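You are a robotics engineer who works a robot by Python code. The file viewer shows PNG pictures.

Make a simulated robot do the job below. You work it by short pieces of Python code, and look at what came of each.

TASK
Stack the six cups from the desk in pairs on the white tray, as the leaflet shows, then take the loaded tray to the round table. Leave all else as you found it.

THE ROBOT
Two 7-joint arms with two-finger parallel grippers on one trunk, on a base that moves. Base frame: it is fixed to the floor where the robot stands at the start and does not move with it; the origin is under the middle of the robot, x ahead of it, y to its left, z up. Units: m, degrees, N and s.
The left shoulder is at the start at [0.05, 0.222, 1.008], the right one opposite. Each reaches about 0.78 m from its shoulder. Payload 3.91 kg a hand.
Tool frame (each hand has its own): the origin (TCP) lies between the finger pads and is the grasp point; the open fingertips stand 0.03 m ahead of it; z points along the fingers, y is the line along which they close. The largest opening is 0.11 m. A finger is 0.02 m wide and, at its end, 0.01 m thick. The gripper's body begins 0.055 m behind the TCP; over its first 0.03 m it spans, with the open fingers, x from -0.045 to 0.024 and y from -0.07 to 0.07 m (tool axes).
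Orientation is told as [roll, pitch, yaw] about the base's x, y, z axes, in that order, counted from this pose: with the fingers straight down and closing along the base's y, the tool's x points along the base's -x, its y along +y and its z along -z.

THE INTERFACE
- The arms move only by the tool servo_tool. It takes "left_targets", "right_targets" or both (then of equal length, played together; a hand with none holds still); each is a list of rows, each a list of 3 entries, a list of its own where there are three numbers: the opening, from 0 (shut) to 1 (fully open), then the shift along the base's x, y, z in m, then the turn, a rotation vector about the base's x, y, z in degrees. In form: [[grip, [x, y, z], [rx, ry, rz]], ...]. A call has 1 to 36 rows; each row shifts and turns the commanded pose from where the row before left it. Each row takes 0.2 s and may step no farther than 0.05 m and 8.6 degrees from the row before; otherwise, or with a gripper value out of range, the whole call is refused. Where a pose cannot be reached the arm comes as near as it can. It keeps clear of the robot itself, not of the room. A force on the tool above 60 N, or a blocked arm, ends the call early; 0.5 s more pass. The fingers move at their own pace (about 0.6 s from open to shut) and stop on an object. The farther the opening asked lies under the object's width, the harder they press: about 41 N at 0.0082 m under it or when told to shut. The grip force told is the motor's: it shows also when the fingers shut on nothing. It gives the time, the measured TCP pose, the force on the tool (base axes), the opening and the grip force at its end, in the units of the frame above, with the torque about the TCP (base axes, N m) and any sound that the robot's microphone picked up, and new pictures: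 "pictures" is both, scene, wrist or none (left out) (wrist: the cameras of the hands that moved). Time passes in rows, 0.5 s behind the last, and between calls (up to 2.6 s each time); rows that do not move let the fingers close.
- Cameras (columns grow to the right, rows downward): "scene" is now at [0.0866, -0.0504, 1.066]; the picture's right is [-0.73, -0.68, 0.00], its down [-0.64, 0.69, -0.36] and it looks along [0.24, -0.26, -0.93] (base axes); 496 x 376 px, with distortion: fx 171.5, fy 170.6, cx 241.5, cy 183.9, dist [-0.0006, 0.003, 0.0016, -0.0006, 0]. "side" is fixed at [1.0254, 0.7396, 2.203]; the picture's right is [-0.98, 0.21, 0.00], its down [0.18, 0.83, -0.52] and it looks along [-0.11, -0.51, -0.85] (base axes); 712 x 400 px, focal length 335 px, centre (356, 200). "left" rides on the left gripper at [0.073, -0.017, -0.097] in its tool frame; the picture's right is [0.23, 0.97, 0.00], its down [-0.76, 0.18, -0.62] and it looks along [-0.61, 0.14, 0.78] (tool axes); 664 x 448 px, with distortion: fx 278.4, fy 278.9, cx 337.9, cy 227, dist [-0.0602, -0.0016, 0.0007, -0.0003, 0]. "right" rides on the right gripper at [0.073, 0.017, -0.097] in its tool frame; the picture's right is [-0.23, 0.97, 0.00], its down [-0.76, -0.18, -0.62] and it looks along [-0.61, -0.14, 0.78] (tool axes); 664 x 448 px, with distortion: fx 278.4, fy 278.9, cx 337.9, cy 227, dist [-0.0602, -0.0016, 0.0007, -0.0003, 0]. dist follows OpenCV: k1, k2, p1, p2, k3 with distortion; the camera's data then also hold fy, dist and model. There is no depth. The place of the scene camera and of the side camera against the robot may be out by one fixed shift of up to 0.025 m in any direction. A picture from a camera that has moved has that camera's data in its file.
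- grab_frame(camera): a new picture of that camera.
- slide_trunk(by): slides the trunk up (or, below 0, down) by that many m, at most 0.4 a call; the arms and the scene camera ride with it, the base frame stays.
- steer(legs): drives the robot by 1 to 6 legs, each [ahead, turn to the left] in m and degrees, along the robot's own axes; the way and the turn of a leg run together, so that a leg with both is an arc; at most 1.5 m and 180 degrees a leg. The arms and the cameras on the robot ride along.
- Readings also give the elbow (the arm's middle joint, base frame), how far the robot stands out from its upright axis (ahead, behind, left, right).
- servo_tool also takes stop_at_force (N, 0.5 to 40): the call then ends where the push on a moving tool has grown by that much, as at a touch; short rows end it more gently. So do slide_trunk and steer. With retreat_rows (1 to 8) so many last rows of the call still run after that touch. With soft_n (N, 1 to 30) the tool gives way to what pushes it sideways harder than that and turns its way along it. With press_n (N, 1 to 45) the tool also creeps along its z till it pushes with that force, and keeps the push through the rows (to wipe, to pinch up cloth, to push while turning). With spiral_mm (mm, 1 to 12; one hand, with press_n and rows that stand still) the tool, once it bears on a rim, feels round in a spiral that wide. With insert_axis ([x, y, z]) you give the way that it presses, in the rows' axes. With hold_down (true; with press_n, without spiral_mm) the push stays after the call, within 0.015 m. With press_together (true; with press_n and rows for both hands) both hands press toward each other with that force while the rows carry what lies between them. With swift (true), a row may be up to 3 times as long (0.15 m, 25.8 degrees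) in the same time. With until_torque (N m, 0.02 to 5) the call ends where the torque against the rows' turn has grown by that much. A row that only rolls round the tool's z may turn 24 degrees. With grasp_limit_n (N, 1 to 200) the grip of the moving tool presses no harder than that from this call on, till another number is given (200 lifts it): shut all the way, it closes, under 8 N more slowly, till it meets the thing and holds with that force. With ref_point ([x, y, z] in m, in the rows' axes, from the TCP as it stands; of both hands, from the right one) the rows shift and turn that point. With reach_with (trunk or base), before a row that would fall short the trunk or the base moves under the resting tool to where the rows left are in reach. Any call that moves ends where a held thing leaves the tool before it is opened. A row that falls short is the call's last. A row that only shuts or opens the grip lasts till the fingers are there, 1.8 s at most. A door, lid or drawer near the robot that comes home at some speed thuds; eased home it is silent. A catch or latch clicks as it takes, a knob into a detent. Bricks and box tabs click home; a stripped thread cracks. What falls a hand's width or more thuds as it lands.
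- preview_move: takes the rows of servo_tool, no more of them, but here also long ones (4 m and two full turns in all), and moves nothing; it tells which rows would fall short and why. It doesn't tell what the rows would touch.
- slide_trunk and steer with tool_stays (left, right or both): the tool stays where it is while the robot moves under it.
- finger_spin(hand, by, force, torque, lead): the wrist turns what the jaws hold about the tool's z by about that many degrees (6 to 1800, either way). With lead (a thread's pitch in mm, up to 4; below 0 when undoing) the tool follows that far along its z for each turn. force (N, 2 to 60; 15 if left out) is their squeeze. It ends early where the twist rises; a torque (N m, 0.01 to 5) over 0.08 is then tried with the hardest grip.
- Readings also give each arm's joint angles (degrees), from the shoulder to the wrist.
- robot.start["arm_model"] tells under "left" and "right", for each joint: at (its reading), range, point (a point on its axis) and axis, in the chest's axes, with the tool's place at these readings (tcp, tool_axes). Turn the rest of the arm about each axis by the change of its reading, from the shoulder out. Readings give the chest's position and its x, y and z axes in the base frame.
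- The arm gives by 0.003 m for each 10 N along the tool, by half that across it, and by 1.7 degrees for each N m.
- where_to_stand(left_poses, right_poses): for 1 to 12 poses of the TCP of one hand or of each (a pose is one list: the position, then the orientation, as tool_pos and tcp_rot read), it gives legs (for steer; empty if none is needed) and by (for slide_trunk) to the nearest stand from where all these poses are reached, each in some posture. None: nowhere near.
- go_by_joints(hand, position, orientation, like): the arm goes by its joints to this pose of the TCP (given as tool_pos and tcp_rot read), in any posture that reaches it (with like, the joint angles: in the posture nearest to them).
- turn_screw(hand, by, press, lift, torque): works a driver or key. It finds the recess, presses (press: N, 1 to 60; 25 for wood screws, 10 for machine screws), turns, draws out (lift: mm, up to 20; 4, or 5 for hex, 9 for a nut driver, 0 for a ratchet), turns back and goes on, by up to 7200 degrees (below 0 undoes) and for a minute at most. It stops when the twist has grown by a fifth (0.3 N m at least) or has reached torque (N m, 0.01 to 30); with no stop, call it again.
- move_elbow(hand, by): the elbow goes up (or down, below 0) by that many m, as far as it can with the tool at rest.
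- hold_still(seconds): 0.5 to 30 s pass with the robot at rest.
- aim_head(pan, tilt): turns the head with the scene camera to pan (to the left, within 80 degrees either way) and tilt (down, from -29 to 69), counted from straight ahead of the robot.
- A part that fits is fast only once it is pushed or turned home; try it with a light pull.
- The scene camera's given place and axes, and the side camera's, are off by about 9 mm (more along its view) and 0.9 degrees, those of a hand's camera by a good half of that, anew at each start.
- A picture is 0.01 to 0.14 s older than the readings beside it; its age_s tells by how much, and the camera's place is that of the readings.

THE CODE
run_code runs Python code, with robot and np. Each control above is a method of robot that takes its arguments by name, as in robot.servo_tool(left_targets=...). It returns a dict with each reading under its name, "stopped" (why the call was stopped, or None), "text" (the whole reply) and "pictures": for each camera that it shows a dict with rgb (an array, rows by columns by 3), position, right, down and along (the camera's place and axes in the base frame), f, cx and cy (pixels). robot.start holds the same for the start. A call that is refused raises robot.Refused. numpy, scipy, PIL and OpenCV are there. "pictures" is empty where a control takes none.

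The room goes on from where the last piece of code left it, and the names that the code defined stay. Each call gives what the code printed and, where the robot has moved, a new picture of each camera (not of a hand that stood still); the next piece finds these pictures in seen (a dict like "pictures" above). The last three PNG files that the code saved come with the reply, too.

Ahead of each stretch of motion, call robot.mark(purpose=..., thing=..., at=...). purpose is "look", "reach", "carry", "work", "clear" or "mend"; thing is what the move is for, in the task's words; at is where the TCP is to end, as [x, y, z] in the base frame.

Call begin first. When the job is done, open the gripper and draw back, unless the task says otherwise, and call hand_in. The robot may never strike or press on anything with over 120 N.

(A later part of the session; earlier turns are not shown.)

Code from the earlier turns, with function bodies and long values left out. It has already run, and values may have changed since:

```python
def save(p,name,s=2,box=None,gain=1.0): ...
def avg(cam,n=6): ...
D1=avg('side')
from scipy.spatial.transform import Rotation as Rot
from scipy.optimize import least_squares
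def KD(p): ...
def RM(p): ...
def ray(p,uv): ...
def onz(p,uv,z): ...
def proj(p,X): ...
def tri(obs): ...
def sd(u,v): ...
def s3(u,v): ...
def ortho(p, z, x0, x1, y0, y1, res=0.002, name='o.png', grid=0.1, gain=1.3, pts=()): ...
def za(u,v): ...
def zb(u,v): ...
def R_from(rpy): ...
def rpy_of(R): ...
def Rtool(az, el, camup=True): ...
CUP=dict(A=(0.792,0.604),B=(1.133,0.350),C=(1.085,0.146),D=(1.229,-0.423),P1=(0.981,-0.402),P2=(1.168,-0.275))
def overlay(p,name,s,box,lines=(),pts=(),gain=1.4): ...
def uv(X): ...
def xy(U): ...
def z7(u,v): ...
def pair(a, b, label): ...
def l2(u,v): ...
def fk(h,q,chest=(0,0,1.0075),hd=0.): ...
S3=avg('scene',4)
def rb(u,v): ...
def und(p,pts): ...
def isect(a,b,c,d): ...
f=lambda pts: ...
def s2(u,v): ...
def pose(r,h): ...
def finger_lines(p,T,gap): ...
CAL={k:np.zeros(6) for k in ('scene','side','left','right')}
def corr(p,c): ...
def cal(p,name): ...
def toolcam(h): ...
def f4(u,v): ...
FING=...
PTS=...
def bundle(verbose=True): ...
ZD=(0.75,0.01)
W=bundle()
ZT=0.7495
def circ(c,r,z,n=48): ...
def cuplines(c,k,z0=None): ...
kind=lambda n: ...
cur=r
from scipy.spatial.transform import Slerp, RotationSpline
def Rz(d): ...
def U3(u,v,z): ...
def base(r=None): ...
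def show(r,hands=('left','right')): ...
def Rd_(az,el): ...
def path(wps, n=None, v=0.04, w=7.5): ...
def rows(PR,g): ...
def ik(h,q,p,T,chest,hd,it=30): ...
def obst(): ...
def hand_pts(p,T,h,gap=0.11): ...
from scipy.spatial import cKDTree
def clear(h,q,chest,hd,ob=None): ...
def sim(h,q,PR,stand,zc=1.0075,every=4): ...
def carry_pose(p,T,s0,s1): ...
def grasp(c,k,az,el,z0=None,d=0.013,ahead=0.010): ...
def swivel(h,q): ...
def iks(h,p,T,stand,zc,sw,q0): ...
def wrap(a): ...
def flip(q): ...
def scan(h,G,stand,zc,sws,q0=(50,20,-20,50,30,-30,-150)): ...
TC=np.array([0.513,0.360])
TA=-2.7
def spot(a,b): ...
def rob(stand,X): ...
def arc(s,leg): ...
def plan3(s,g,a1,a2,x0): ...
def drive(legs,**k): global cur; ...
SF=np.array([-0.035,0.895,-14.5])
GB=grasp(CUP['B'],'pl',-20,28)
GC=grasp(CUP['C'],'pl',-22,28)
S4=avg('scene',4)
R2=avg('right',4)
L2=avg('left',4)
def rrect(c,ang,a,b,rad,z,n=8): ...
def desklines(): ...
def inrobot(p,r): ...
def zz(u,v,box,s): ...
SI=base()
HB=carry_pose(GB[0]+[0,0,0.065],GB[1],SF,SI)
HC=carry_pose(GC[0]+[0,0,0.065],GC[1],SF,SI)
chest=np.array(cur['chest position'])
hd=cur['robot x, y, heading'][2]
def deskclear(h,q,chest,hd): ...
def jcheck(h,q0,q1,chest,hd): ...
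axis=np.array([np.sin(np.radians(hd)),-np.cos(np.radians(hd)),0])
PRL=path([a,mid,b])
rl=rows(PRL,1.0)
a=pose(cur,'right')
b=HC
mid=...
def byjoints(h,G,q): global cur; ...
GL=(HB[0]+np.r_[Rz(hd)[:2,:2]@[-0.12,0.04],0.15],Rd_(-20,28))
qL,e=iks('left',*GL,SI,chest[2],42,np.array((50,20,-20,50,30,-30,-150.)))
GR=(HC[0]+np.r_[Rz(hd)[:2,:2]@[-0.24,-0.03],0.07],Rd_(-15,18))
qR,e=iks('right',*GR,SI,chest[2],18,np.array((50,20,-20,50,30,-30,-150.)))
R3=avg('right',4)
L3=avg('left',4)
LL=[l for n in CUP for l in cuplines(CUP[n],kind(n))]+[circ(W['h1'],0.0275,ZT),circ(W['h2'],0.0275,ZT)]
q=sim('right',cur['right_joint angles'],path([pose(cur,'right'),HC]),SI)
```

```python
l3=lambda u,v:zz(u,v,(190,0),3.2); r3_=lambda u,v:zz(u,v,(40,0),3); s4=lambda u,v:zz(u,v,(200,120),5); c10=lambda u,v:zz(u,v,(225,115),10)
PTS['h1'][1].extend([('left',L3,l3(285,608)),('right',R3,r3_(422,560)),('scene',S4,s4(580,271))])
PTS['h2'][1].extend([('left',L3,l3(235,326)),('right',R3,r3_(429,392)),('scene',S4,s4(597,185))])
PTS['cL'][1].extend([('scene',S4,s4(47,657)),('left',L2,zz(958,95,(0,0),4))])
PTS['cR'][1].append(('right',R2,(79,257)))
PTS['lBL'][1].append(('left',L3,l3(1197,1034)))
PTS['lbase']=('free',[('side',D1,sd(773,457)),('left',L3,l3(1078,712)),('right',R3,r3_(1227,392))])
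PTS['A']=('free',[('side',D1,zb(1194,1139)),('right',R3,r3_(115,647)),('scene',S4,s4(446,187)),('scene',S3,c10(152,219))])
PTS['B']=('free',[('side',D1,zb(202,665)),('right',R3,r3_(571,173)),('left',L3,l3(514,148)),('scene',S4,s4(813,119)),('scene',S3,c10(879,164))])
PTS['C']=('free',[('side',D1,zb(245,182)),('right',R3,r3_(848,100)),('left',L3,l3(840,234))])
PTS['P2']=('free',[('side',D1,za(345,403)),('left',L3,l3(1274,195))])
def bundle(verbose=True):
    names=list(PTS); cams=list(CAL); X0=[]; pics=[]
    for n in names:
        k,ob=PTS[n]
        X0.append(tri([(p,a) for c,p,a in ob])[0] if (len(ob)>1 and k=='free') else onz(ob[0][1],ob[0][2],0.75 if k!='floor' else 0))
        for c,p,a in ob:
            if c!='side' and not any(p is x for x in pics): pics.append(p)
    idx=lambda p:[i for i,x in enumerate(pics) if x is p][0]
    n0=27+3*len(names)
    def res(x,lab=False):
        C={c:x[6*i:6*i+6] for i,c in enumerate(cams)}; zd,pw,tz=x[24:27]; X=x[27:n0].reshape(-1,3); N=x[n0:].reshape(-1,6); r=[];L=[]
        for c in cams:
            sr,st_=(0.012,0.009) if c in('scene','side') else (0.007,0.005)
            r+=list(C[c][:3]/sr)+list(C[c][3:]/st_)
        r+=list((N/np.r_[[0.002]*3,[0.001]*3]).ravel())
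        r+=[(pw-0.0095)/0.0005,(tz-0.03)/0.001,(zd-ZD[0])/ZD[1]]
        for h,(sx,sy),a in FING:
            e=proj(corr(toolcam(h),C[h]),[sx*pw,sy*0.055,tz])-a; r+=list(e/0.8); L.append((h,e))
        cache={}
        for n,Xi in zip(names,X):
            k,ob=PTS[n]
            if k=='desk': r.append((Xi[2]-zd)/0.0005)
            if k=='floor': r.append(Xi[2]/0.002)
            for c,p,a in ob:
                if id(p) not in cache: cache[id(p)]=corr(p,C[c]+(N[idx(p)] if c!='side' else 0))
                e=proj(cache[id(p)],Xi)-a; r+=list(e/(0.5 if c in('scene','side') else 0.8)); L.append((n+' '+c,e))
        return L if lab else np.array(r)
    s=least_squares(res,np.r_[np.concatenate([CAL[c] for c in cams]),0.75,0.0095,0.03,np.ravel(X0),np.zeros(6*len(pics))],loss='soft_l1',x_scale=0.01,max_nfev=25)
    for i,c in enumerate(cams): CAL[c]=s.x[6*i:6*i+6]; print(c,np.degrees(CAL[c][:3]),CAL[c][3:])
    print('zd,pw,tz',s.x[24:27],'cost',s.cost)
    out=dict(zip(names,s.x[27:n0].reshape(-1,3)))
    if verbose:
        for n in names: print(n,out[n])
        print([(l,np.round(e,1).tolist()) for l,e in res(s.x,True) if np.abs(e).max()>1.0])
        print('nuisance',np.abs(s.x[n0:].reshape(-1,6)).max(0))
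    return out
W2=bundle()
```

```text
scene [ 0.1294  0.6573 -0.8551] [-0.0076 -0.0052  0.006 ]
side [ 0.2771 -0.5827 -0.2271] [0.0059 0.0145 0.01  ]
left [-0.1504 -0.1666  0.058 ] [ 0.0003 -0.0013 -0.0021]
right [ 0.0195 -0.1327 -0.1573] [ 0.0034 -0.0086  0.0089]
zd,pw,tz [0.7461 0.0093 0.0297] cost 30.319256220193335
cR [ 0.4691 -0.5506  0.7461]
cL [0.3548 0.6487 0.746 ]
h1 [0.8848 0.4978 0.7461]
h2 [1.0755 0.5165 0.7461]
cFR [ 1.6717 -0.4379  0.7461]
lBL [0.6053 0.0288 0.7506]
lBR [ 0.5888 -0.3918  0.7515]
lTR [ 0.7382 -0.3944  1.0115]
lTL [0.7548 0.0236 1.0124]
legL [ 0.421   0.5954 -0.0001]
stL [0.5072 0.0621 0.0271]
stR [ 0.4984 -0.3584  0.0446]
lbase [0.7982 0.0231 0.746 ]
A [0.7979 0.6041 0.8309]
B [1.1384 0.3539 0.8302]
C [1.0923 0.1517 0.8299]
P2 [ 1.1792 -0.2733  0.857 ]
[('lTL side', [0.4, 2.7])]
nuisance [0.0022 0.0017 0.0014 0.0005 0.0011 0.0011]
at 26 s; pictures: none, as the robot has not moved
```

```python
W=W2; ZT=0.746
O=W['cR'][:2].copy(); e=W['cL'][:2]-O; th=np.arctan2(-e[0],e[1]); TH=np.degrees(th); print(TH)
Rd=np.array([[np.cos(th),-np.sin(th)],[np.sin(th),np.cos(th)]])
DIM=dict(pl=[0.0365,0.0245,0.0845],pa=[0.0425,0.028,0.111])
Dc=cal(D1,'side')
for n in ('A','B','C','P2'): CUP[n]=W[n][:2]
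CUP['P1']=onz(Dc,za(680,148),ZT+0.111)[:2]; CUP['D']=onz(Dc,za(209,234),ZT+0.0845)[:2]
print({n:uv(c) for n,c in CUP.items()})
OB=obst(); bt=tri([(Dc,sd(511,415)),(cal(L3,'left'),l3(1135,105))]); print('bottle',bt)
OB['bottle']=np.vstack([circ(bt[0],0.032 if z<0.9 else 0.018,z,16) for z in np.arange(0.76,0.96,0.015)])
def servo(l=None,r=None,**k):
    global cur
    a={}
    if l is not None and r is not None:
        n=max(len(l),len(r)); l=l+[[l[-1][0],[0,0,0],[0,0,0]]]*(n-len(l)); r=r+[[r[-1][0],[0,0,0],[0,0,0]]]*(n-len(r))
    if l is not None: a['left_targets']=l
    if r is not None: a['right_targets']=r
    cur=robot.servo_tool(**a,**k); show(cur,[h for h,x in (('left',l),('right',r)) if x is not None]); return cur
SI=base(); SF=np.array([-0.032,0.895,-14.5])
GB=grasp(CUP['B'],'pl',-20,28); GC=grasp(CUP['C'],'pl',-22,28)
HB=carry_pose(GB[0]+[0,0,0.065],GB[1],SF,SI); HC=carry_pose(GC[0]+[0,0,0.065],GC[1],SF,SI)
pr=path([pose(cur,'right'),HC]); pl=path([pose(cur,'left'),HB],n=len(pr[0])-1)
print(robot.preview_move(left_targets=rows(pl,1.),right_targets=rows(pr,1.))['text'])
robot.mark(purpose="reach",thing="two plastic cups",at=GC[0].round(3).tolist())
servo(rows(pl,1.),rows(pr,1.))
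print(swivel('left',cur['left_joint angles']),swivel('right',cur['right_joint angles']))
print(clear('right',cur['right_joint angles'],np.r_[xy(SF[:2]),cur['chest position'][2]],SF[2]+TH))
```

```text
5.442973359790306
{'A': array([0.4369, 1.1183]), 'B': array([0.7521, 0.837 ]), 'C': array([0.687 , 0.6401]), 'D': array([0.7808, 0.0595]), 'P1': array([0.537 , 0.0994]), 'P2': array([0.7332, 0.2087])}
bottle (array([1.0919, 0.0177, 0.9402]), [0.0038, 0.0038])
every row is in reach
t 28.0 stopped None base(desk) [ -0.3459   0.9793 -12.743 ] chest z 1.0076 out [0.802, 0.293, 0.354, 0.293]
  left xyz [0.8066 0.4349 0.8875] uv [0.4295 0.9491] az,el [-18.4  27.8] ytilt 0.0 gap 0.1099 grip 0.1 F [-0.3, 0.5, -0.5]
     q [94.8, 15.4, -110.7, 47.2, 57.3, -28.1, -122.3] elbow uvz [0.0468 1.1796 1.0252]
  right xyz [0.7679 0.2292 0.8854] uv [0.3714 0.748 ] az,el [-20.1  27.9] ytilt -0.0 gap 0.1101 grip 0.0 F [0.7, -1.0, -1.0]
     q [86.8, -0.2, -90.9, 37.2, 33.7, -49.2, -112.2] elbow uvz [-0.0552  0.7     0.9861]
  ** left joints allow a turn about the tool's z of [60.0, -360.0]
  ** right joints allow a turn about the tool's z of [320.0, -70.0]
109.7199069459333 89.85999963842093
{'leaflet': np.float64(0.03473151685267149), 'bottle': np.float64(0.031251927695897984), 'cab': np.float64(0.8834175732396443)}
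at 28 s; pictures: scene, right, left, side
```

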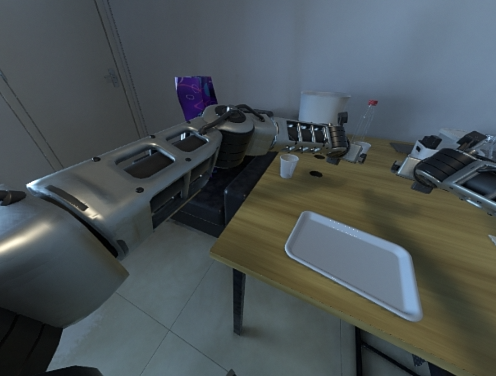

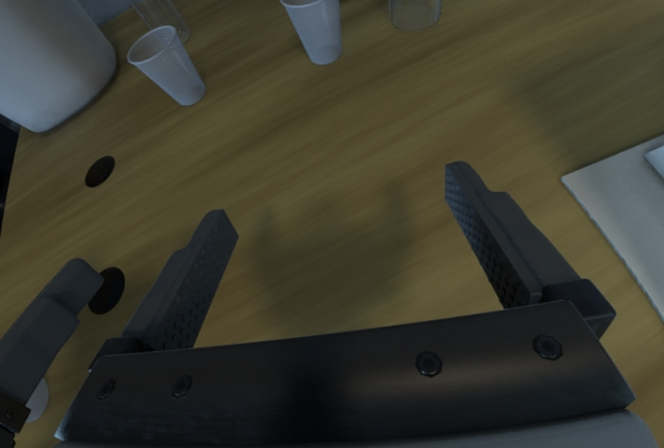

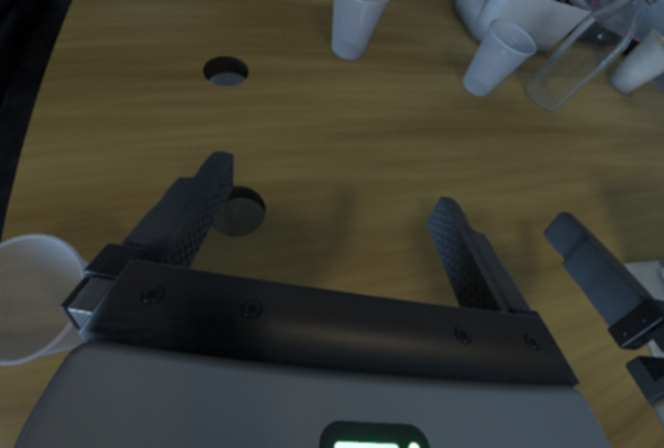

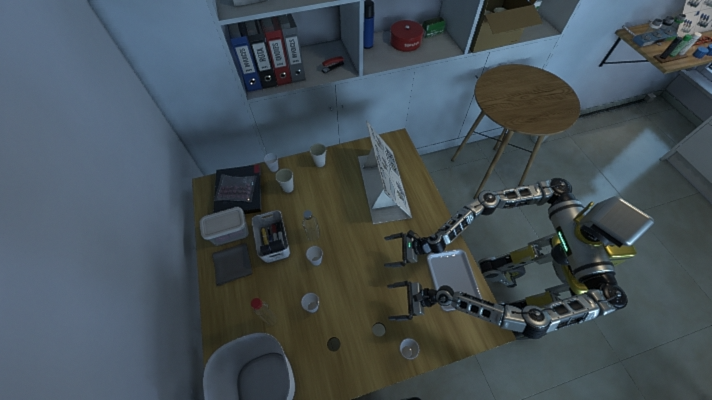

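```python
def plan2(s,g,fr=0.3):
    d0=np.linalg.norm(g[:2]-s[:2])*np.sign((g[:2]-s[:2])@[np.cos(np.radians(s[2])),np.sin(np.radians(s[2]))])
    L=lambda x:[[x[0]*fr,x[1]],[x[0]*(1-fr),x[2]]]
    def f(x):
        q=s
        for l in L(x): q=arc(q,l)
        return (q-g)*[1,1,0.01]
    return [[float(a),float(b)] for a,b in L(least_squares(f,[d0,0,0]).x)]
robot.mark(purpose="reach",thing="two plastic cups",at=GC[0].round(3).tolist())
cur=robot.move_elbow(hand='right',by=-0.055); show(cur,('right',))
print(swivel('right',cur['right_joint angles']),clear('right',cur['right_joint angles'],np.r_[xy(SF[:2]),cur['chest position'][2]],SF[2]+TH))
legs=plan2(base(),SF); print(legs)
if swivel('right',cur['right_joint angles'])<60:
    drive(legs)
```

```text
t 29.3 stopped None base(desk) [ -0.3458   0.9793 -12.743 ] chest z 1.0097 out [0.803, 0.293, 0.354, 0.293]
  right xyz [0.7682 0.2276 0.884 ] uv [0.3716 0.7464] az,el [-20.3  27.8] ytilt 0.1 gap 0.1101 grip 0.1 F [0.7, 0.1, 0.3]
     q [74.4, -4.4, -51.5, 37.0, 3.7, -53.3, -128.1] elbow uvz [-0.058   0.7262  0.944 ]
47.943454507326564 {'leaflet': np.float64(0.04166008006766342), 'bottle': np.float64(0.03049060641070785), 'cab': np.float64(0.887892982029135)}
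[[0.09747845015055583, -3.3455357644211174], [0.22744971701796357, 1.5885091242147285]]
t 35.7 stopped stopped in leg 2: the robot was blocked (the scanner: something stands in the base's way); the commanded pose is now the measured one base(desk) [ -0.1435   0.9236 -15.443 ] chest z 1.0098 out [0.803, 0.293, 0.354, 0.293]
  left xyz [1.0205 0.3634 0.8879] uv [0.6356 0.8576] az,el [-21.   27.8] ytilt 0.0 gap 0.1099 grip 0.0 F [-0.1, -0.4, 0.4]
     q [94.5, 15.3, -110.8, 47.0, 57.0, -27.9, -122.1] elbow uvz [0.2639 1.1039 1.0261]
  right xyz [0.9711 0.161  0.8847] uv [0.5672 0.6608] az,el [-22.8  27.8] ytilt 0.1 gap 0.1101 grip 0.0 F [0.0, 1.0, -0.2]
     q [74.4, -4.4, -51.7, 37.0, 3.8, -53.3, -127.9] elbow uvz [0.1346 0.6557 0.9411]
  ** stops so far 1
  ** stopped in leg 2 the robot was blocked (the scanner: something stands in the base's way); the commanded pose is now the measured one
at 36 s; pictures: scene, right, left, side
```

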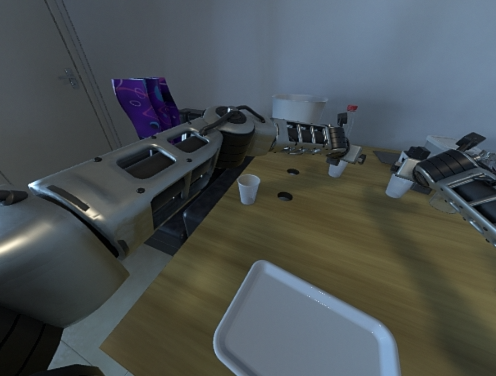

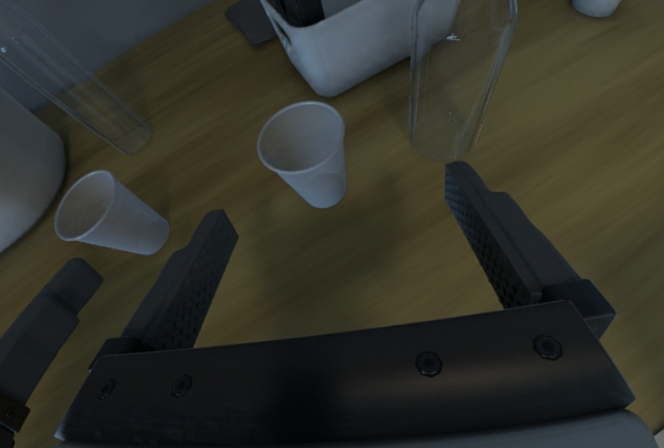

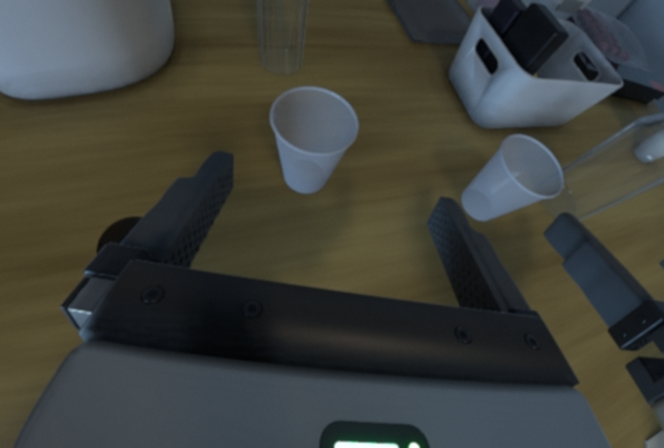

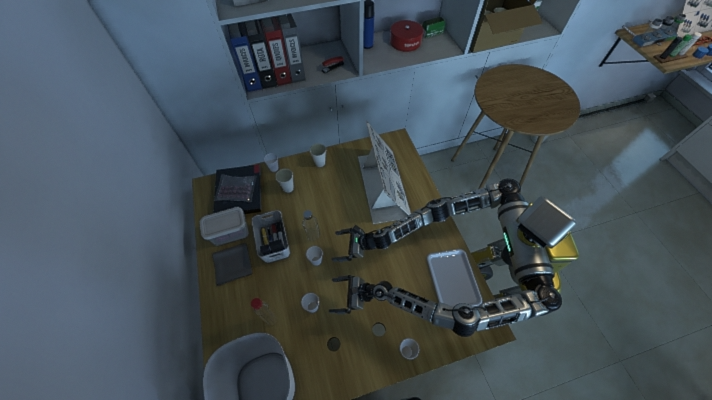

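```python
from scipy.ndimage import map_coordinates, gaussian_filter
from scipy.spatial import ConvexHull
R4=avg('right',4); L4=avg('left',4); S5=avg('scene',4); D3=avg('side',4); r4=cur
def sil3d(c,d,z0,p):
    X=np.vstack([circ(c,d[0],z0+d[2]-0.001,72)[:-1],circ(c,d[1],z0,48)[:-1]]); U=proj(p,X); return ConvexHull(U).vertices
def silpts(c,d,z0,idx): return np.vstack([circ(c,d[0],z0+d[2]-0.001,72)[:-1],circ(c,d[1],z0,48)[:-1]])[idx]
def edges(p,U,N,w,chan):
    img=gaussian_filter(chan,0.7); t=np.arange(-w,w+.01,0.25); out=[]
    for u,n in zip(U,N):
        q=u+np.outer(t,n)
        if q.min()<1 or q[:,0].max()>img.shape[1]-2 or q[:,1].max()>img.shape[0]-2: out.append((0,0)); continue
        g=-np.gradient(map_coordinates(img,[q[:,1],q[:,0]],order=1),t); k=np.argmax(g); out.append((t[k],g[k]))
    return np.array(out)
def fitcup(views,c,k,z0=None,free=(),ws=(7,4,2.5),name=None):
    z0=ZT if z0 is None else z0; d=np.array(DIM[k]); x=np.r_[c[:2],d,z0]; x0=x.copy()
    sig=np.array([.05,.05]+[0.004 if f in free else 1e-5 for f in ('r','rb','h','z0')])
    for w in ws:
        obs=[]
        for p in views:
            idx=sil3d(x[:2],x[2:5],x[5],p); U=proj(p,silpts(x[:2],x[2:5],x[5],idx)); T=np.roll(U,-1,0)-np.roll(U,1,0)
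            e1=np.roll(U,-1,0)-U; e0=U-np.roll(U,1,0); T=e1/np.linalg.norm(e1,axis=1)[:,None]+e0/np.linalg.norm(e0,axis=1)[:,None]
            N=np.c_[T[:,1],-T[:,0]]; N/=np.linalg.norm(N,axis=1)[:,None]
            if np.mean(np.sum(N*(U-U.mean(0)),1))<0: N=-N
            E=edges(p,U,N,w,p['rgb'][...,2].astype(float)); ok=E[:,1]>max(2.0,0.3*np.median(E[:,1]))
            obs.append((p,idx[ok],(U+N*E[:,:1])[ok],N[ok]))
        f=lambda y:np.concatenate([np.sum((proj(p,silpts(y[:2],y[2:5],y[5],i))-U)*N,1) for p,i,U,N in obs]+[(y-x0)/sig])
        s=least_squares(f,x,loss='cauchy',f_scale=0.7,x_scale=0.001); x=s.x
    print('fit',name,'xy',x[:2],'uv',uv(x[:2]),'r,rb,h,z0',x[2:],'med px %.2f'%np.median(np.abs(s.fun)),'n',len(s.fun)); return x
R4c=cal(R4,'right'); L4c=cal(L4,'left')
for n in 'BC':
    print(CUP[n]); a=fitcup([L4c],CUP[n],'pl',name=n+' L'); b=fitcup([R4c],CUP[n],'pl',name=n+' R'); x=fitcup([L4c,R4c],CUP[n],'pl',free=('r','rb','h','z0'),name=n+' both')
LL=[l for n in CUP for l in cuplines(CUP[n],kind(n))]
overlay(L4c,'a.png',4,(250,60,600,240),LL); overlay(R4c,'b.png',4,(40,80,380,270),LL)
save(D3,'c.png',7,(440,50,600,210),1.6)
print('legL',uv(W['legL']),uv(onz(cal(L2,'left'),[zz(*a,(0,0),4) for a in [(1165,152),(1200,153),(1200,195)]],0)),base())
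```

```text
[1.1384 0.3539]
fit B L xy [1.1343 0.3522] uv [0.7478 0.8357] r,rb,h,z0 [0.0365 0.0245 0.0845 0.746 ] med px 0.55 n 70
fit B R xy [1.1388 0.3587] uv [0.7529 0.8418] r,rb,h,z0 [0.0365 0.0245 0.0845 0.746 ] med px 0.57 n 70
fit B both xy [1.132  0.3531] uv [0.7456 0.8368] r,rb,h,z0 [0.0346 0.0226 0.0814 0.7535] med px 0.52 n 133
[1.0923 0.1517]
fit C L xy [1.09  0.152] uv [0.6847 0.6406] r,rb,h,z0 [0.0365 0.0245 0.0845 0.746 ] med px 0.45 n 71
fit C R xy [1.0907 0.1539] uv [0.6856 0.6424] r,rb,h,z0 [0.0365 0.0245 0.0845 0.746 ] med px 0.61 n 70
fit C both xy [1.0888 0.154 ] uv [0.6837 0.6427] r,rb,h,z0 [0.0354 0.0221 0.0829 0.7496] med px 0.24 n 135
legL [0.0608 1.1454] [[0.059  1.1423]
 [0.06   1.1701]
 [0.0896 1.1679]] [ -0.1435   0.9236 -15.443 ]
at 36 s; pictures: a.png, b.png, c.png
```

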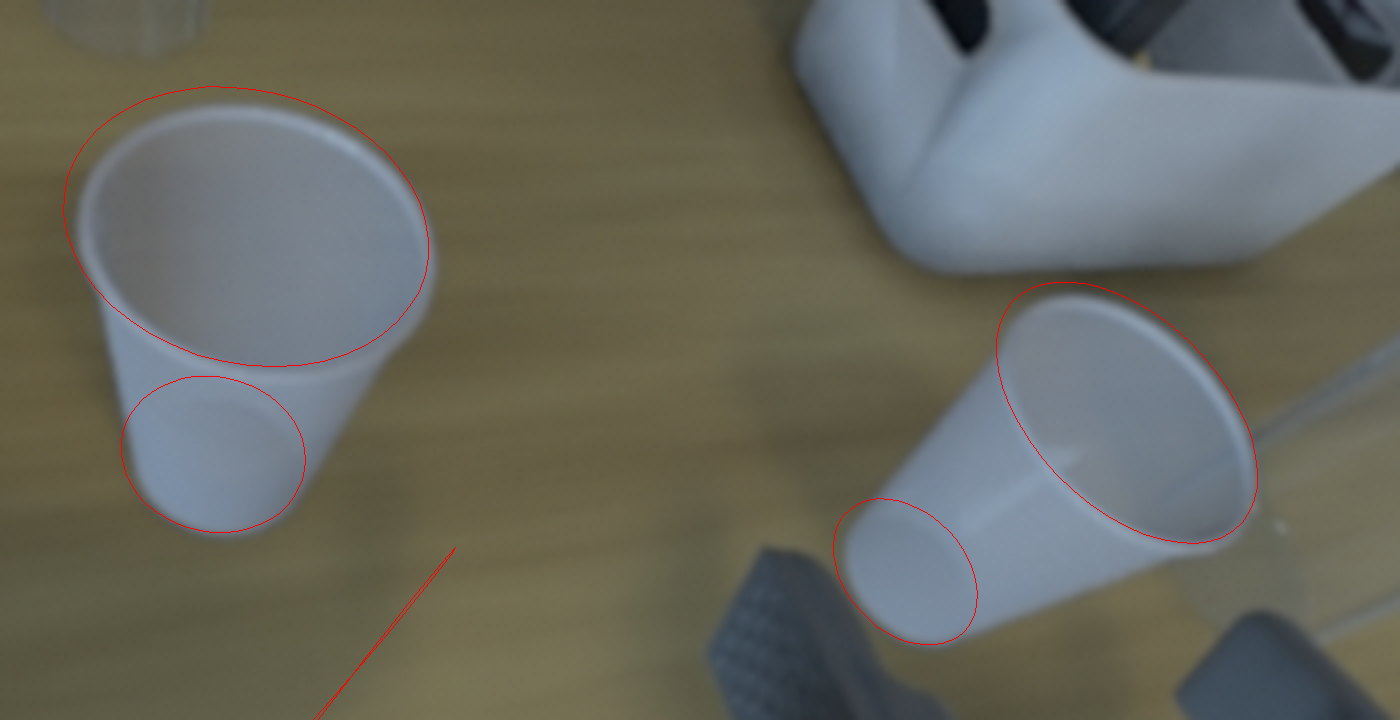

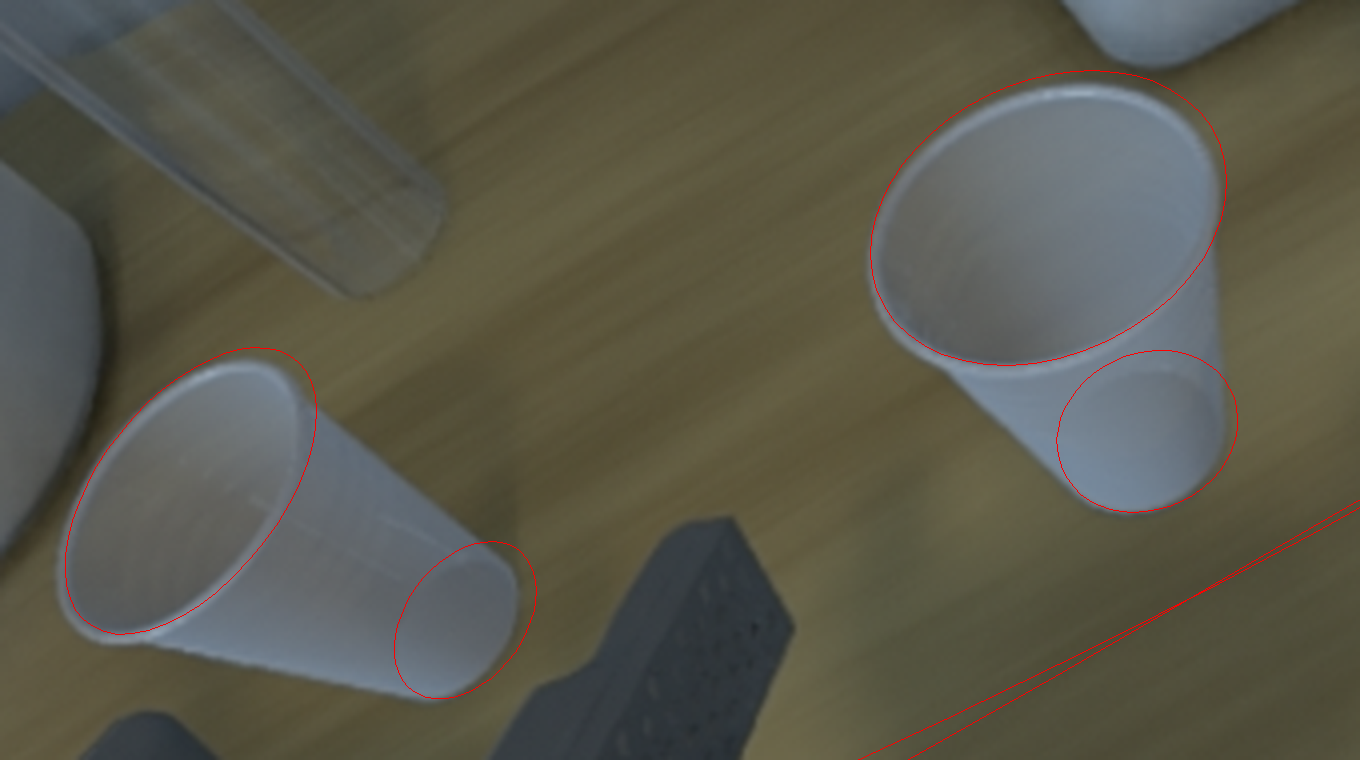

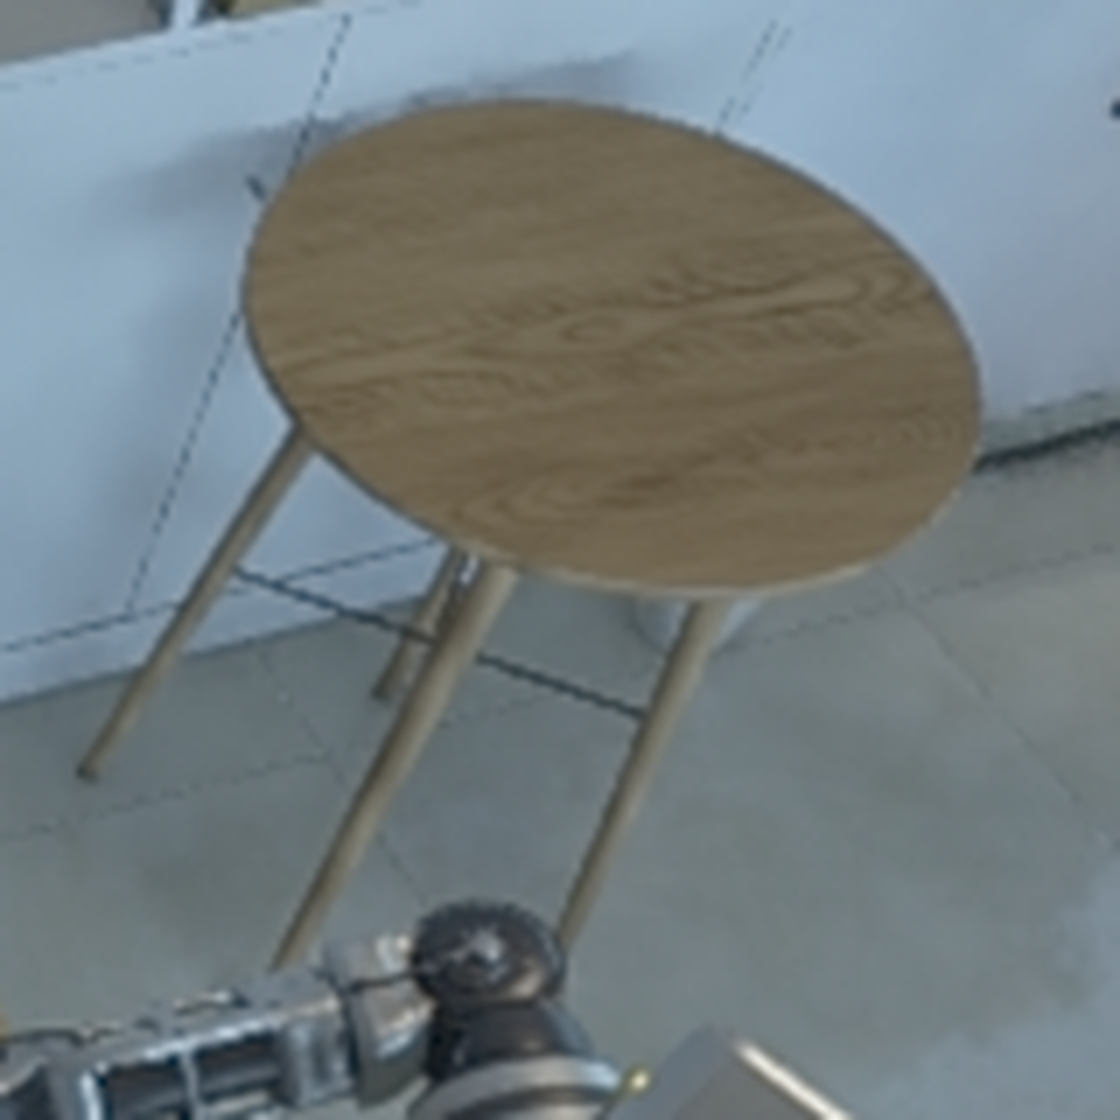

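```python
ZT=0.748; DIM['pl']=[0.0355,0.0225,0.0825]
CUP['B']=np.array([1.134,0.353]); CUP['C']=np.array([1.0895,0.1535])
def clear(h,q,chest,hd,ob=None):
    a,B,P,A=fk(h,q,chest,hd); out={}
    n=(P[5]-P[1]); n/=np.linalg.norm(n); o=np.cross(A[3],n); o/=np.linalg.norm(o)
    if o@(P[3]-P[1]-n*((P[3]-P[1])@n))<0 and q[3]>10: o=-o
    E=P[3]+0.02*o
    arm=np.vstack([np.linspace(P[1],E,12),np.linspace(E,P[5],12),np.linspace(P[5],a-0.11*B[:,2],4)])
    hp=hand_pts(a,B,h)
    for k,X in (ob or OB).items():
        tr=cKDTree(X); out[k]=min(tr.query(arm)[0].min()-0.052,tr.query(hp)[0].min())
    out['cab']=min(uv(arm)[:,1].min()-0.055,uv(hp)[:,1].min())+0.32
    out['desk']=deskclear(h,q,chest,hd)
    return out
b0=base()
for hdg,azC in ((17,-22),(20,-22),(20,-30),(24,-30)):
    SG=arc(b0,[-0.008,hdg-b0[2]]); GC=grasp(CUP['C'],'pl',azC,28); GA=grasp(CUP['A'],'pl',-15,38)
    print('==',SG,azC)
    a=carry_pose(*pose(cur,'right'),b0,SG)
    q=sim('right',cur['right_joint angles'],path([a,(GC[0]+[0,0,0.06],GC[1]),GC]),SG,every=50)
a=carry_pose(*pose(cur,'left'),b0,SG)
q=sim('left',cur['left_joint angles'],path([a,(GA[0]+[0,0,0.06],GA[1]),GA]),SG,every=50)
```

```text
== [-0.1514  0.9235 17.    ] -22
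   0 [  75.   -4.  -52.   37.    4.  -53. -128.] err 0.000 elb [0.23 0.85 0.94] {'leaflet': 0.227, 'bottle': 0.466, 'cab': 0.991, 'desk': 0.112}
   20 [  65.   32.  -42.   37.    5.  -45. -126.] err 0.000 elb [0.24 0.66 0.91] {'leaflet': 0.044, 'bottle': 0.03, 'cab': 0.889, 'desk': 0.049}
  min {'leaflet': 0.029, 'bottle': 0.03, 'cab': 0.889, 'desk': 0.049}
== [-0.1514  0.9233 20.    ] -22
   0 [  75.   -4.  -52.   37.    4.  -53. -128.] err 0.000 elb [0.23 0.87 0.94] {'leaflet': 0.241, 'bottle': 0.476, 'cab': 0.997, 'desk': 0.112}
   22 [  61.   37.  -40.   44.    6.  -48. -126.] err 0.000 elb [0.24 0.65 0.9 ] {'leaflet': 0.031, 'bottle': 0.03, 'cab': 0.889, 'desk': 0.049}
  min {'leaflet': 0.018, 'bottle': 0.03, 'cab': 0.879, 'desk': 0.049}
== [-0.1514  0.9233 20.    ] -30
   0 [  75.   -4.  -52.   37.    4.  -53. -128.] err 0.000 elb [0.23 0.87 0.94] {'leaflet': 0.241, 'bottle': 0.476, 'cab': 0.997, 'desk': 0.112}
   22 [  65.   33.  -41.   37.   -1.  -52. -118.] err 0.000 elb [0.25 0.67 0.91] {'leaflet': 0.055, 'bottle': 0.033, 'cab': 0.89, 'desk': 0.049}
  min {'leaflet': 0.029, 'bottle': 0.033, 'cab': 0.89, 'desk': 0.049}
== [-0.1514  0.923  24.    ] -30
   0 [  75.   -4.  -52.   37.    4.  -53. -128.] err 0.000 elb [0.23 0.89 0.94] {'leaflet': 0.257, 'bottle': 0.49, 'cab': 1.005, 'desk': 0.112}
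   24 [  60.   40.  -38.   46.    1.  -56. -117.] err 0.000 elb [0.25 0.66 0.9 ] {'leaflet': 0.038, 'bottle': 0.033, 'cab': 0.89, 'desk': 0.049}
  min {'leaflet': 0.016, 'bottle': 0.033, 'cab': 0.881, 'desk': 0.049}
   0 [  95.   15. -111.   46.   59.  -28. -124.] err 0.000 elb [0.05 1.32 1.02] {'leaflet': 0.693, 'bottle': 0.767, 'cab': 1.411, 'desk': 0.144}
   12 [  96.   12. -113.   76.   61.  -26. -128.] err 0.000 elb [0.05 1.31 1.03] {'leaflet': 0.514, 'bottle': 0.555, 'cab': 1.365, 'desk': 0.047}
  min {'leaflet': 0.512, 'bottle': 0.555, 'cab': 1.365, 'desk': 0.047}
at 36 s; pictures: none, as the robot has not moved
```

```python
def shoulder(h,r=None):
    r=r or cur; return np.array(r['chest position'])+Rz(r['robot x, y, heading'][2])@[0.05,0.222 if h=='left' else -0.222,0]
def polar(a,b,sh,n=5):
    # waypoints with the wrist swinging round the shoulder
    wa,wb=a[0]-0.19*a[1][:,2]-sh,b[0]-0.19*b[1][:,2]-sh; S=Slerp([0,1],Rot.from_matrix([a[1],b[1]])); out=[]
    pa,pb=np.arctan2(wa[1],wa[0]),np.arctan2(wb[1],wb[0]); pb=pa+np.radians(wrap(np.degrees(pb-pa)))
    for t in np.linspace(0,1,n):
        ph=pa+(pb-pa)*t; rr=np.hypot(*wa[:2])*(1-t)+np.hypot(*wb[:2])*t; T=S(t).as_matrix()
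        out.append((sh+[rr*np.cos(ph),rr*np.sin(ph),wa[2]*(1-t)+wb[2]*t]+0.19*T[:,2],T))
    return out
def up(G,dz): return (G[0]+[0,0,dz],G[1])
GC=grasp(CUP['C'],'pl',-24,28); GA=grasp(CUP['A'],'pl',-15,38)
robot.mark(purpose="reach",thing="two plastic cups",at=GC[0].round(3).tolist())
drive([[-0.008,17.5-base()[2]]])
pr=path(polar(pose(cur,'right'),up(GC,0.06),shoulder('right'))); pl=path([pose(cur,'left'),up(GA,0.06)],n=len(pr[0])-1)
q=sim('right',cur['right_joint angles'],pr,base(),cur['chest position'][2],every=50)
q=sim('left',cur['left_joint angles'],pl,base(),cur['chest position'][2],every=50)
print(robot.preview_move(left_targets=rows(pl,1.),right_targets=rows(pr,1.))['text'])
```

```text
t 37.9 stopped None base(desk) [-0.1504  0.9202 17.057 ] chest z 1.0094 out [0.802, 0.293, 0.354, 0.293]
  left xyz [0.8846 0.7785 0.8881] uv [0.5397 1.2837] az,el [11.3 27.8] ytilt 0.0 gap 0.1099 grip 0.1 F [0.4, 0.1, 1.0]
     q [94.5, 15.3, -110.7, 47.1, 56.9, -28.0, -122.0] elbow uvz [0.0937 1.2921 1.024 ]
  right xyz [0.9533 0.5828 0.8854] uv [0.5895 1.0824] az,el [ 9.7 27.8] ytilt 0.0 gap 0.1101 grip 0.1 F [0.4, 0.1, -0.2]
     q [74.4, -4.4, -51.7, 36.9, 3.8, -53.2, -127.9] elbow uvz [0.2267 0.845  0.9406]
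  ** stops so far 1
   0 [  75.   -5.  -52.   36.    4.  -53. -128.] err 0.000 elb [0.23 0.85 0.94] {'leaflet': 0.226, 'bottle': 0.465, 'cab': 0.987, 'desk': 0.113}
   14 [  70.   33.  -43.   42.    7.  -54. -129.] err 0.000 elb [0.24 0.65 0.94] {'leaflet': 0.041, 'bottle': 0.031, 'cab': 0.889, 'desk': 0.109}
  min {'leaflet': 0.041, 'bottle': 0.031, 'cab': 0.889, 'desk': 0.109}
   0 [  95.   15. -111.   47.   58.  -28. -123.] err 0.000 elb [0.09 1.29 1.03] {'leaflet': 0.654, 'bottle': 0.682, 'cab': 1.412, 'desk': 0.117}
   14 [ 104.   24. -112.   87.   64.  -33. -128.] err 0.000 elb [0.06 1.33 1.07] {'leaflet': 0.512, 'bottle': 0.555, 'cab': 1.365, 'desk': 0.107}
  min {'leaflet': 0.512, 'bottle': 0.555, 'cab': 1.365, 'desk': 0.107}
every row is in reach
at 38 s; pictures: scene, right, left, side
```

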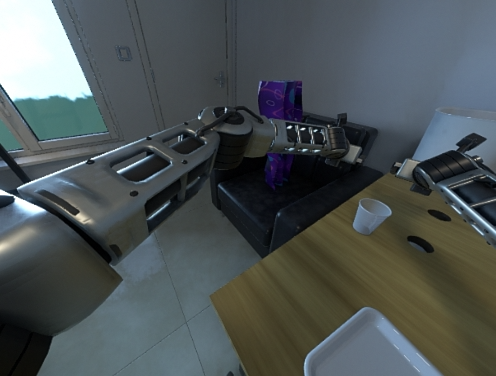

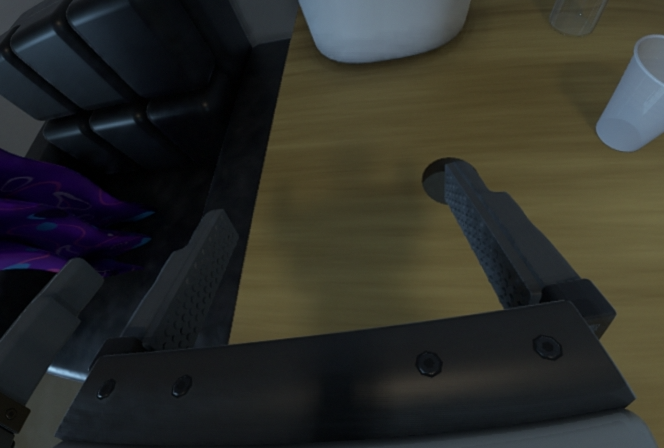

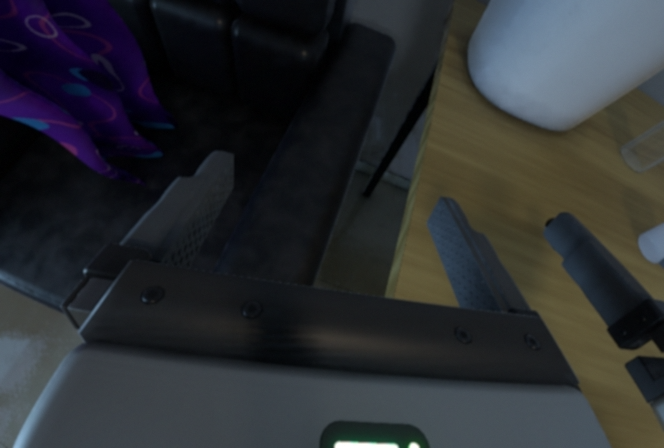

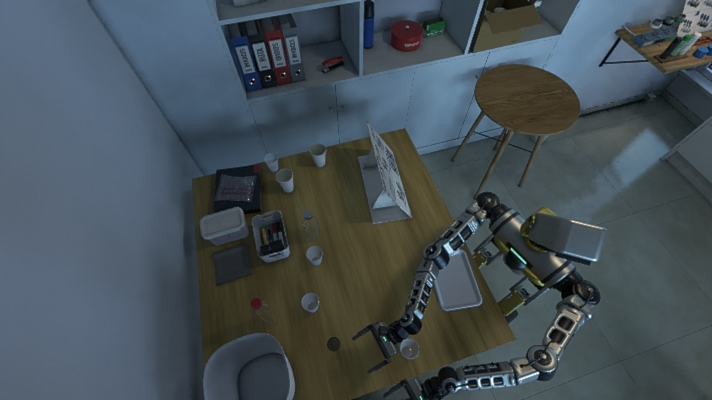

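```python
servo(rows(pl,1.),rows(pr,1.))
print(clear('right',cur['right_joint angles'],cur['chest position'],cur['robot x, y, heading'][2]))
R5=cal(avg('right',3),'right'); L5=cal(avg('left',3),'left')
xc=fitcup([R5],CUP['C'],'pl',name='C'); xa=fitcup([L5],CUP['A'],'pl',name='A')
xc2=fitcup([R5,R4c,L4c],CUP['C'],'pl',free=('r','rb','h','z0'),name='C multi')
print(CUP['C'],CUP['A'])
overlay(R5,'a.png',3,(160,100,520,380),cuplines(xc[:2],'pl')); overlay(L5,'b.png',3,(160,80,520,360),cuplines(xa[:2],'pl'))
```

```text
t 41.1 stopped None base(desk) [-0.1504  0.9202 17.057 ] chest z 1.0089 out [0.777, 0.293, 0.399, 0.577]
  left xyz [0.7894 0.6064 0.8835] uv [0.4286 1.1214] az,el [-15.1  37.9] ytilt -0.2 gap 0.1099 grip 0.1 F [-0.8, 0.2, 0.7]
     q [103.8, 24.6, -111.4, 87.3, 63.2, -33.2, -127.6] elbow uvz [0.0627 1.329  1.0665]
  right xyz [1.0824 0.1557 0.8815] uv [0.6775 0.645 ] az,el [-24.4  28.2] ytilt 0.1 gap 0.1101 grip 0.1 F [0.6, 0.5, -0.2]
     q [70.9, 32.3, -42.5, 40.2, 7.3, -53.1, -129.4] elbow uvz [0.242  0.657  0.9383]
  ** left joints allow a turn about the tool's z of [80.0, -360.0]
  ** right joints allow a turn about the tool's z of [340.0, -50.0]
  ** stops so far 1
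{'leaflet': np.float64(0.04463967401482296), 'bottle': np.float64(0.030368970996834728), 'cab': np.float64(0.8888135372174251), 'desk': np.float64(0.10944662098673175)}
fit C xy [1.0899 0.1525] uv [0.6847 0.6411] r,rb,h,z0 [0.0359 0.0225 0.0825 0.748 ] med px 0.03 n 78
fit A xy [0.7972 0.5998] uv [0.4357 1.1141] r,rb,h,z0 [0.0355 0.0225 0.0825 0.748 ] med px 0.70 n 78
fit C multi xy [1.0896 0.1526] uv [0.6844 0.6412] r,rb,h,z0 [0.0357 0.0221 0.0834 0.748 ] med px 0.27 n 208
[1.0895 0.1535] [0.7979 0.6041]
at 41 s; pictures: scene, right, left, side, a.png, b.png
```

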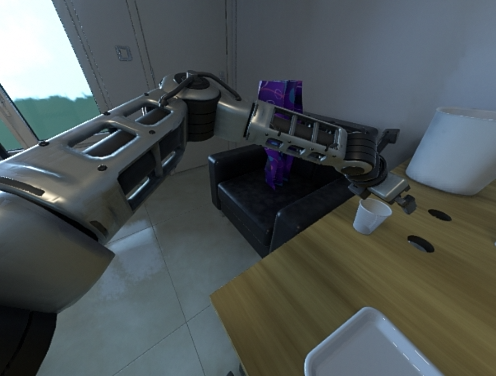

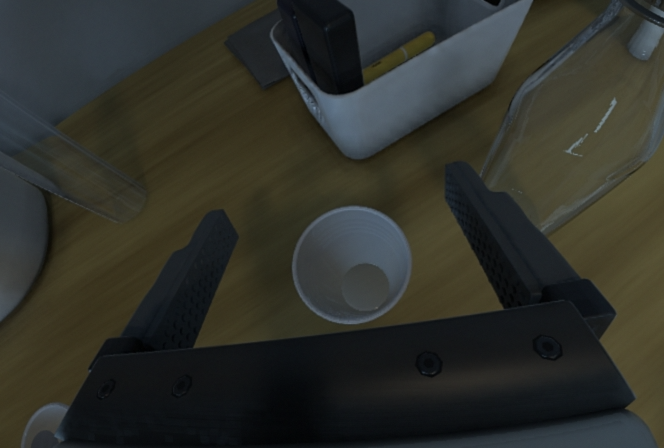

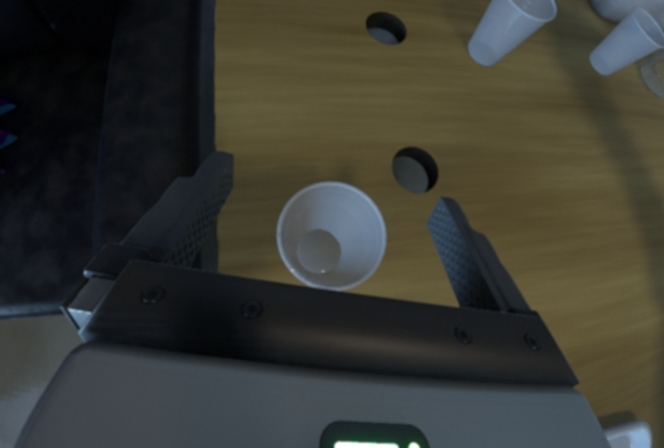

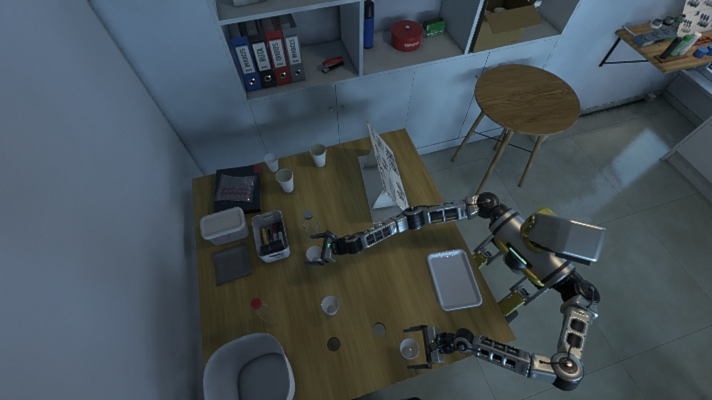

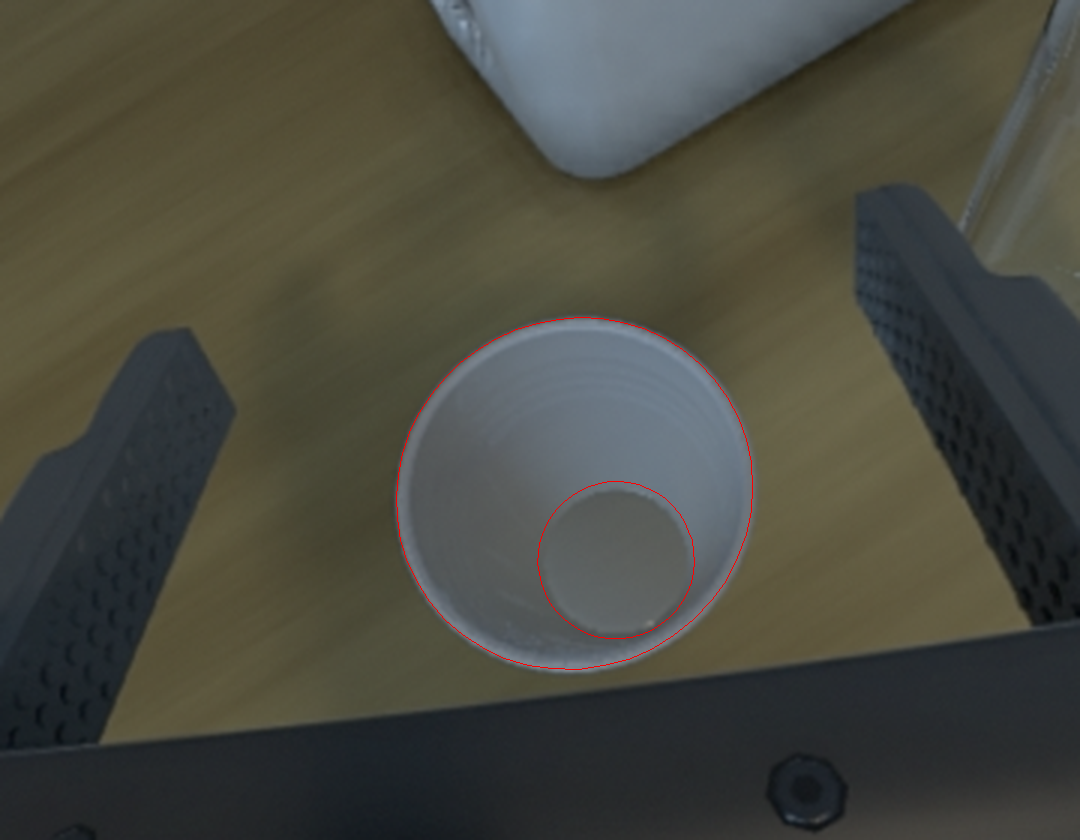

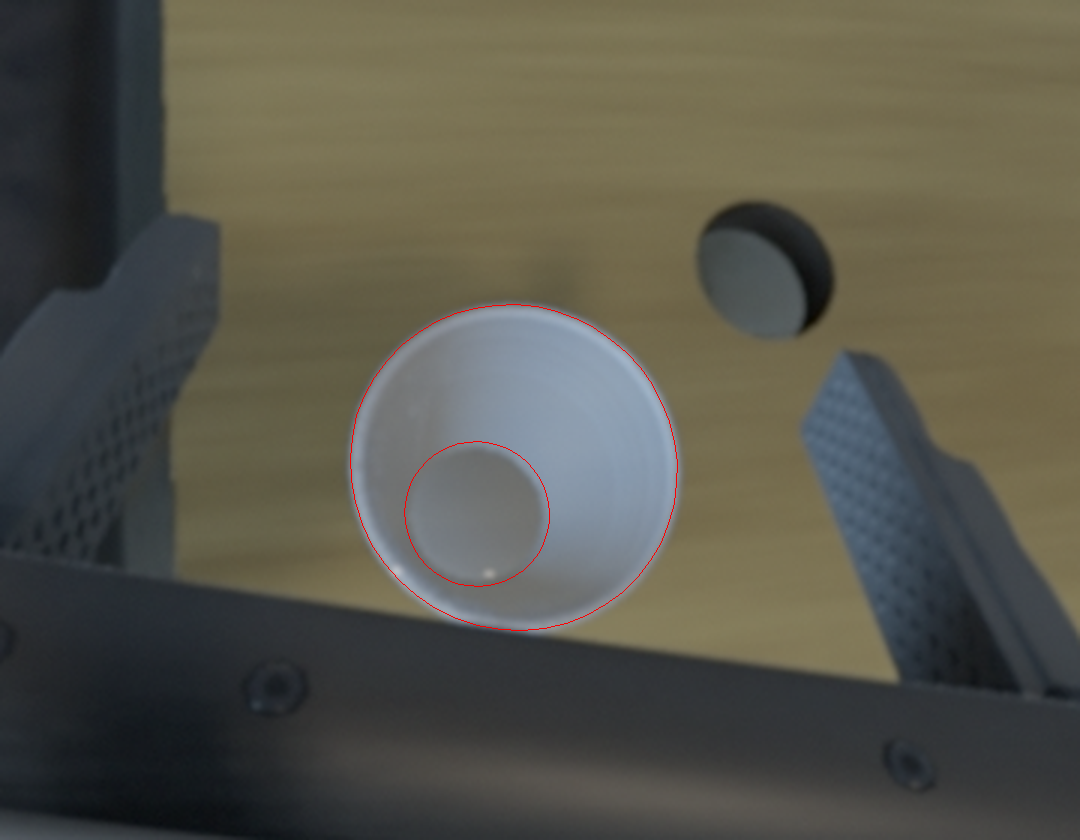

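```python
DIM['pl']=[0.0357,0.0222,0.083]
CUP['C']=xc[:2]; CUP['A']=xa[:2]
GC=grasp(CUP['C'],'pl',-24,28,d=0.027); GA=grasp(CUP['A'],'pl',-15,38,d=0.029)
pr=path([pose(cur,'right'),GC],n=5); pl=path([pose(cur,'left'),GA],n=5)
Z=[0,0,0]
print(robot.preview_move(left_targets=rows(pl,(1,.82)),right_targets=rows(pr,(1,.82)))['text'])
robot.mark(purpose="reach",thing="two plastic cups",at=GC[0].round(3).tolist())
servo(rows(pl,(1,.82))+[[.82,Z,Z],[0,Z,Z]],rows(pr,(1,.82))+[[.82,Z,Z],[0,Z,Z]],grasp_limit_n=5)
print(GA[0],GC[0])
```

```text
every row is in reach
t 44.8 stopped None base(desk) [-0.1504  0.9202 17.057 ] chest z 1.0089 out [0.76, 0.293, 0.392, 0.557]
  left xyz [0.7886 0.5994 0.8061] uv [0.4271 1.1146] az,el [-14.8  38.1] ytilt 0.2 gap 0.0606 grip 4.4 F [-0.7, 0.4, 0.7]
     q [93.4, 23.0, -111.2, 84.9, 48.1, -31.1, -118.4] elbow uvz [0.0728 1.3276 1.0188]
  right xyz [1.0812 0.1554 0.8094] uv [0.6763 0.6448] az,el [-23.9  27.8] ytilt 0.1 gap 0.0604 grip 3.4 F [0.4, 0.4, 0.5]
     q [65.7, 29.9, -43.9, 34.1, 2.5, -44.4, -122.0] elbow uvz [0.2376 0.6648 0.9137]
  ** left_mean force [-0.01, -0.17, 0.13]
  ** right_mean force [0.11, -0.25, -0.07]
  ** left joints allow a turn about the tool's z of [110.0, -360.0]
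  ** right joints allow a turn about the tool's z of [330.0, -60.0]
  ** stops so far 1
[0.7894 0.6011 0.8082] [1.0815 0.1553 0.8087]
at 45 s; pictures: scene, right, left, side
```

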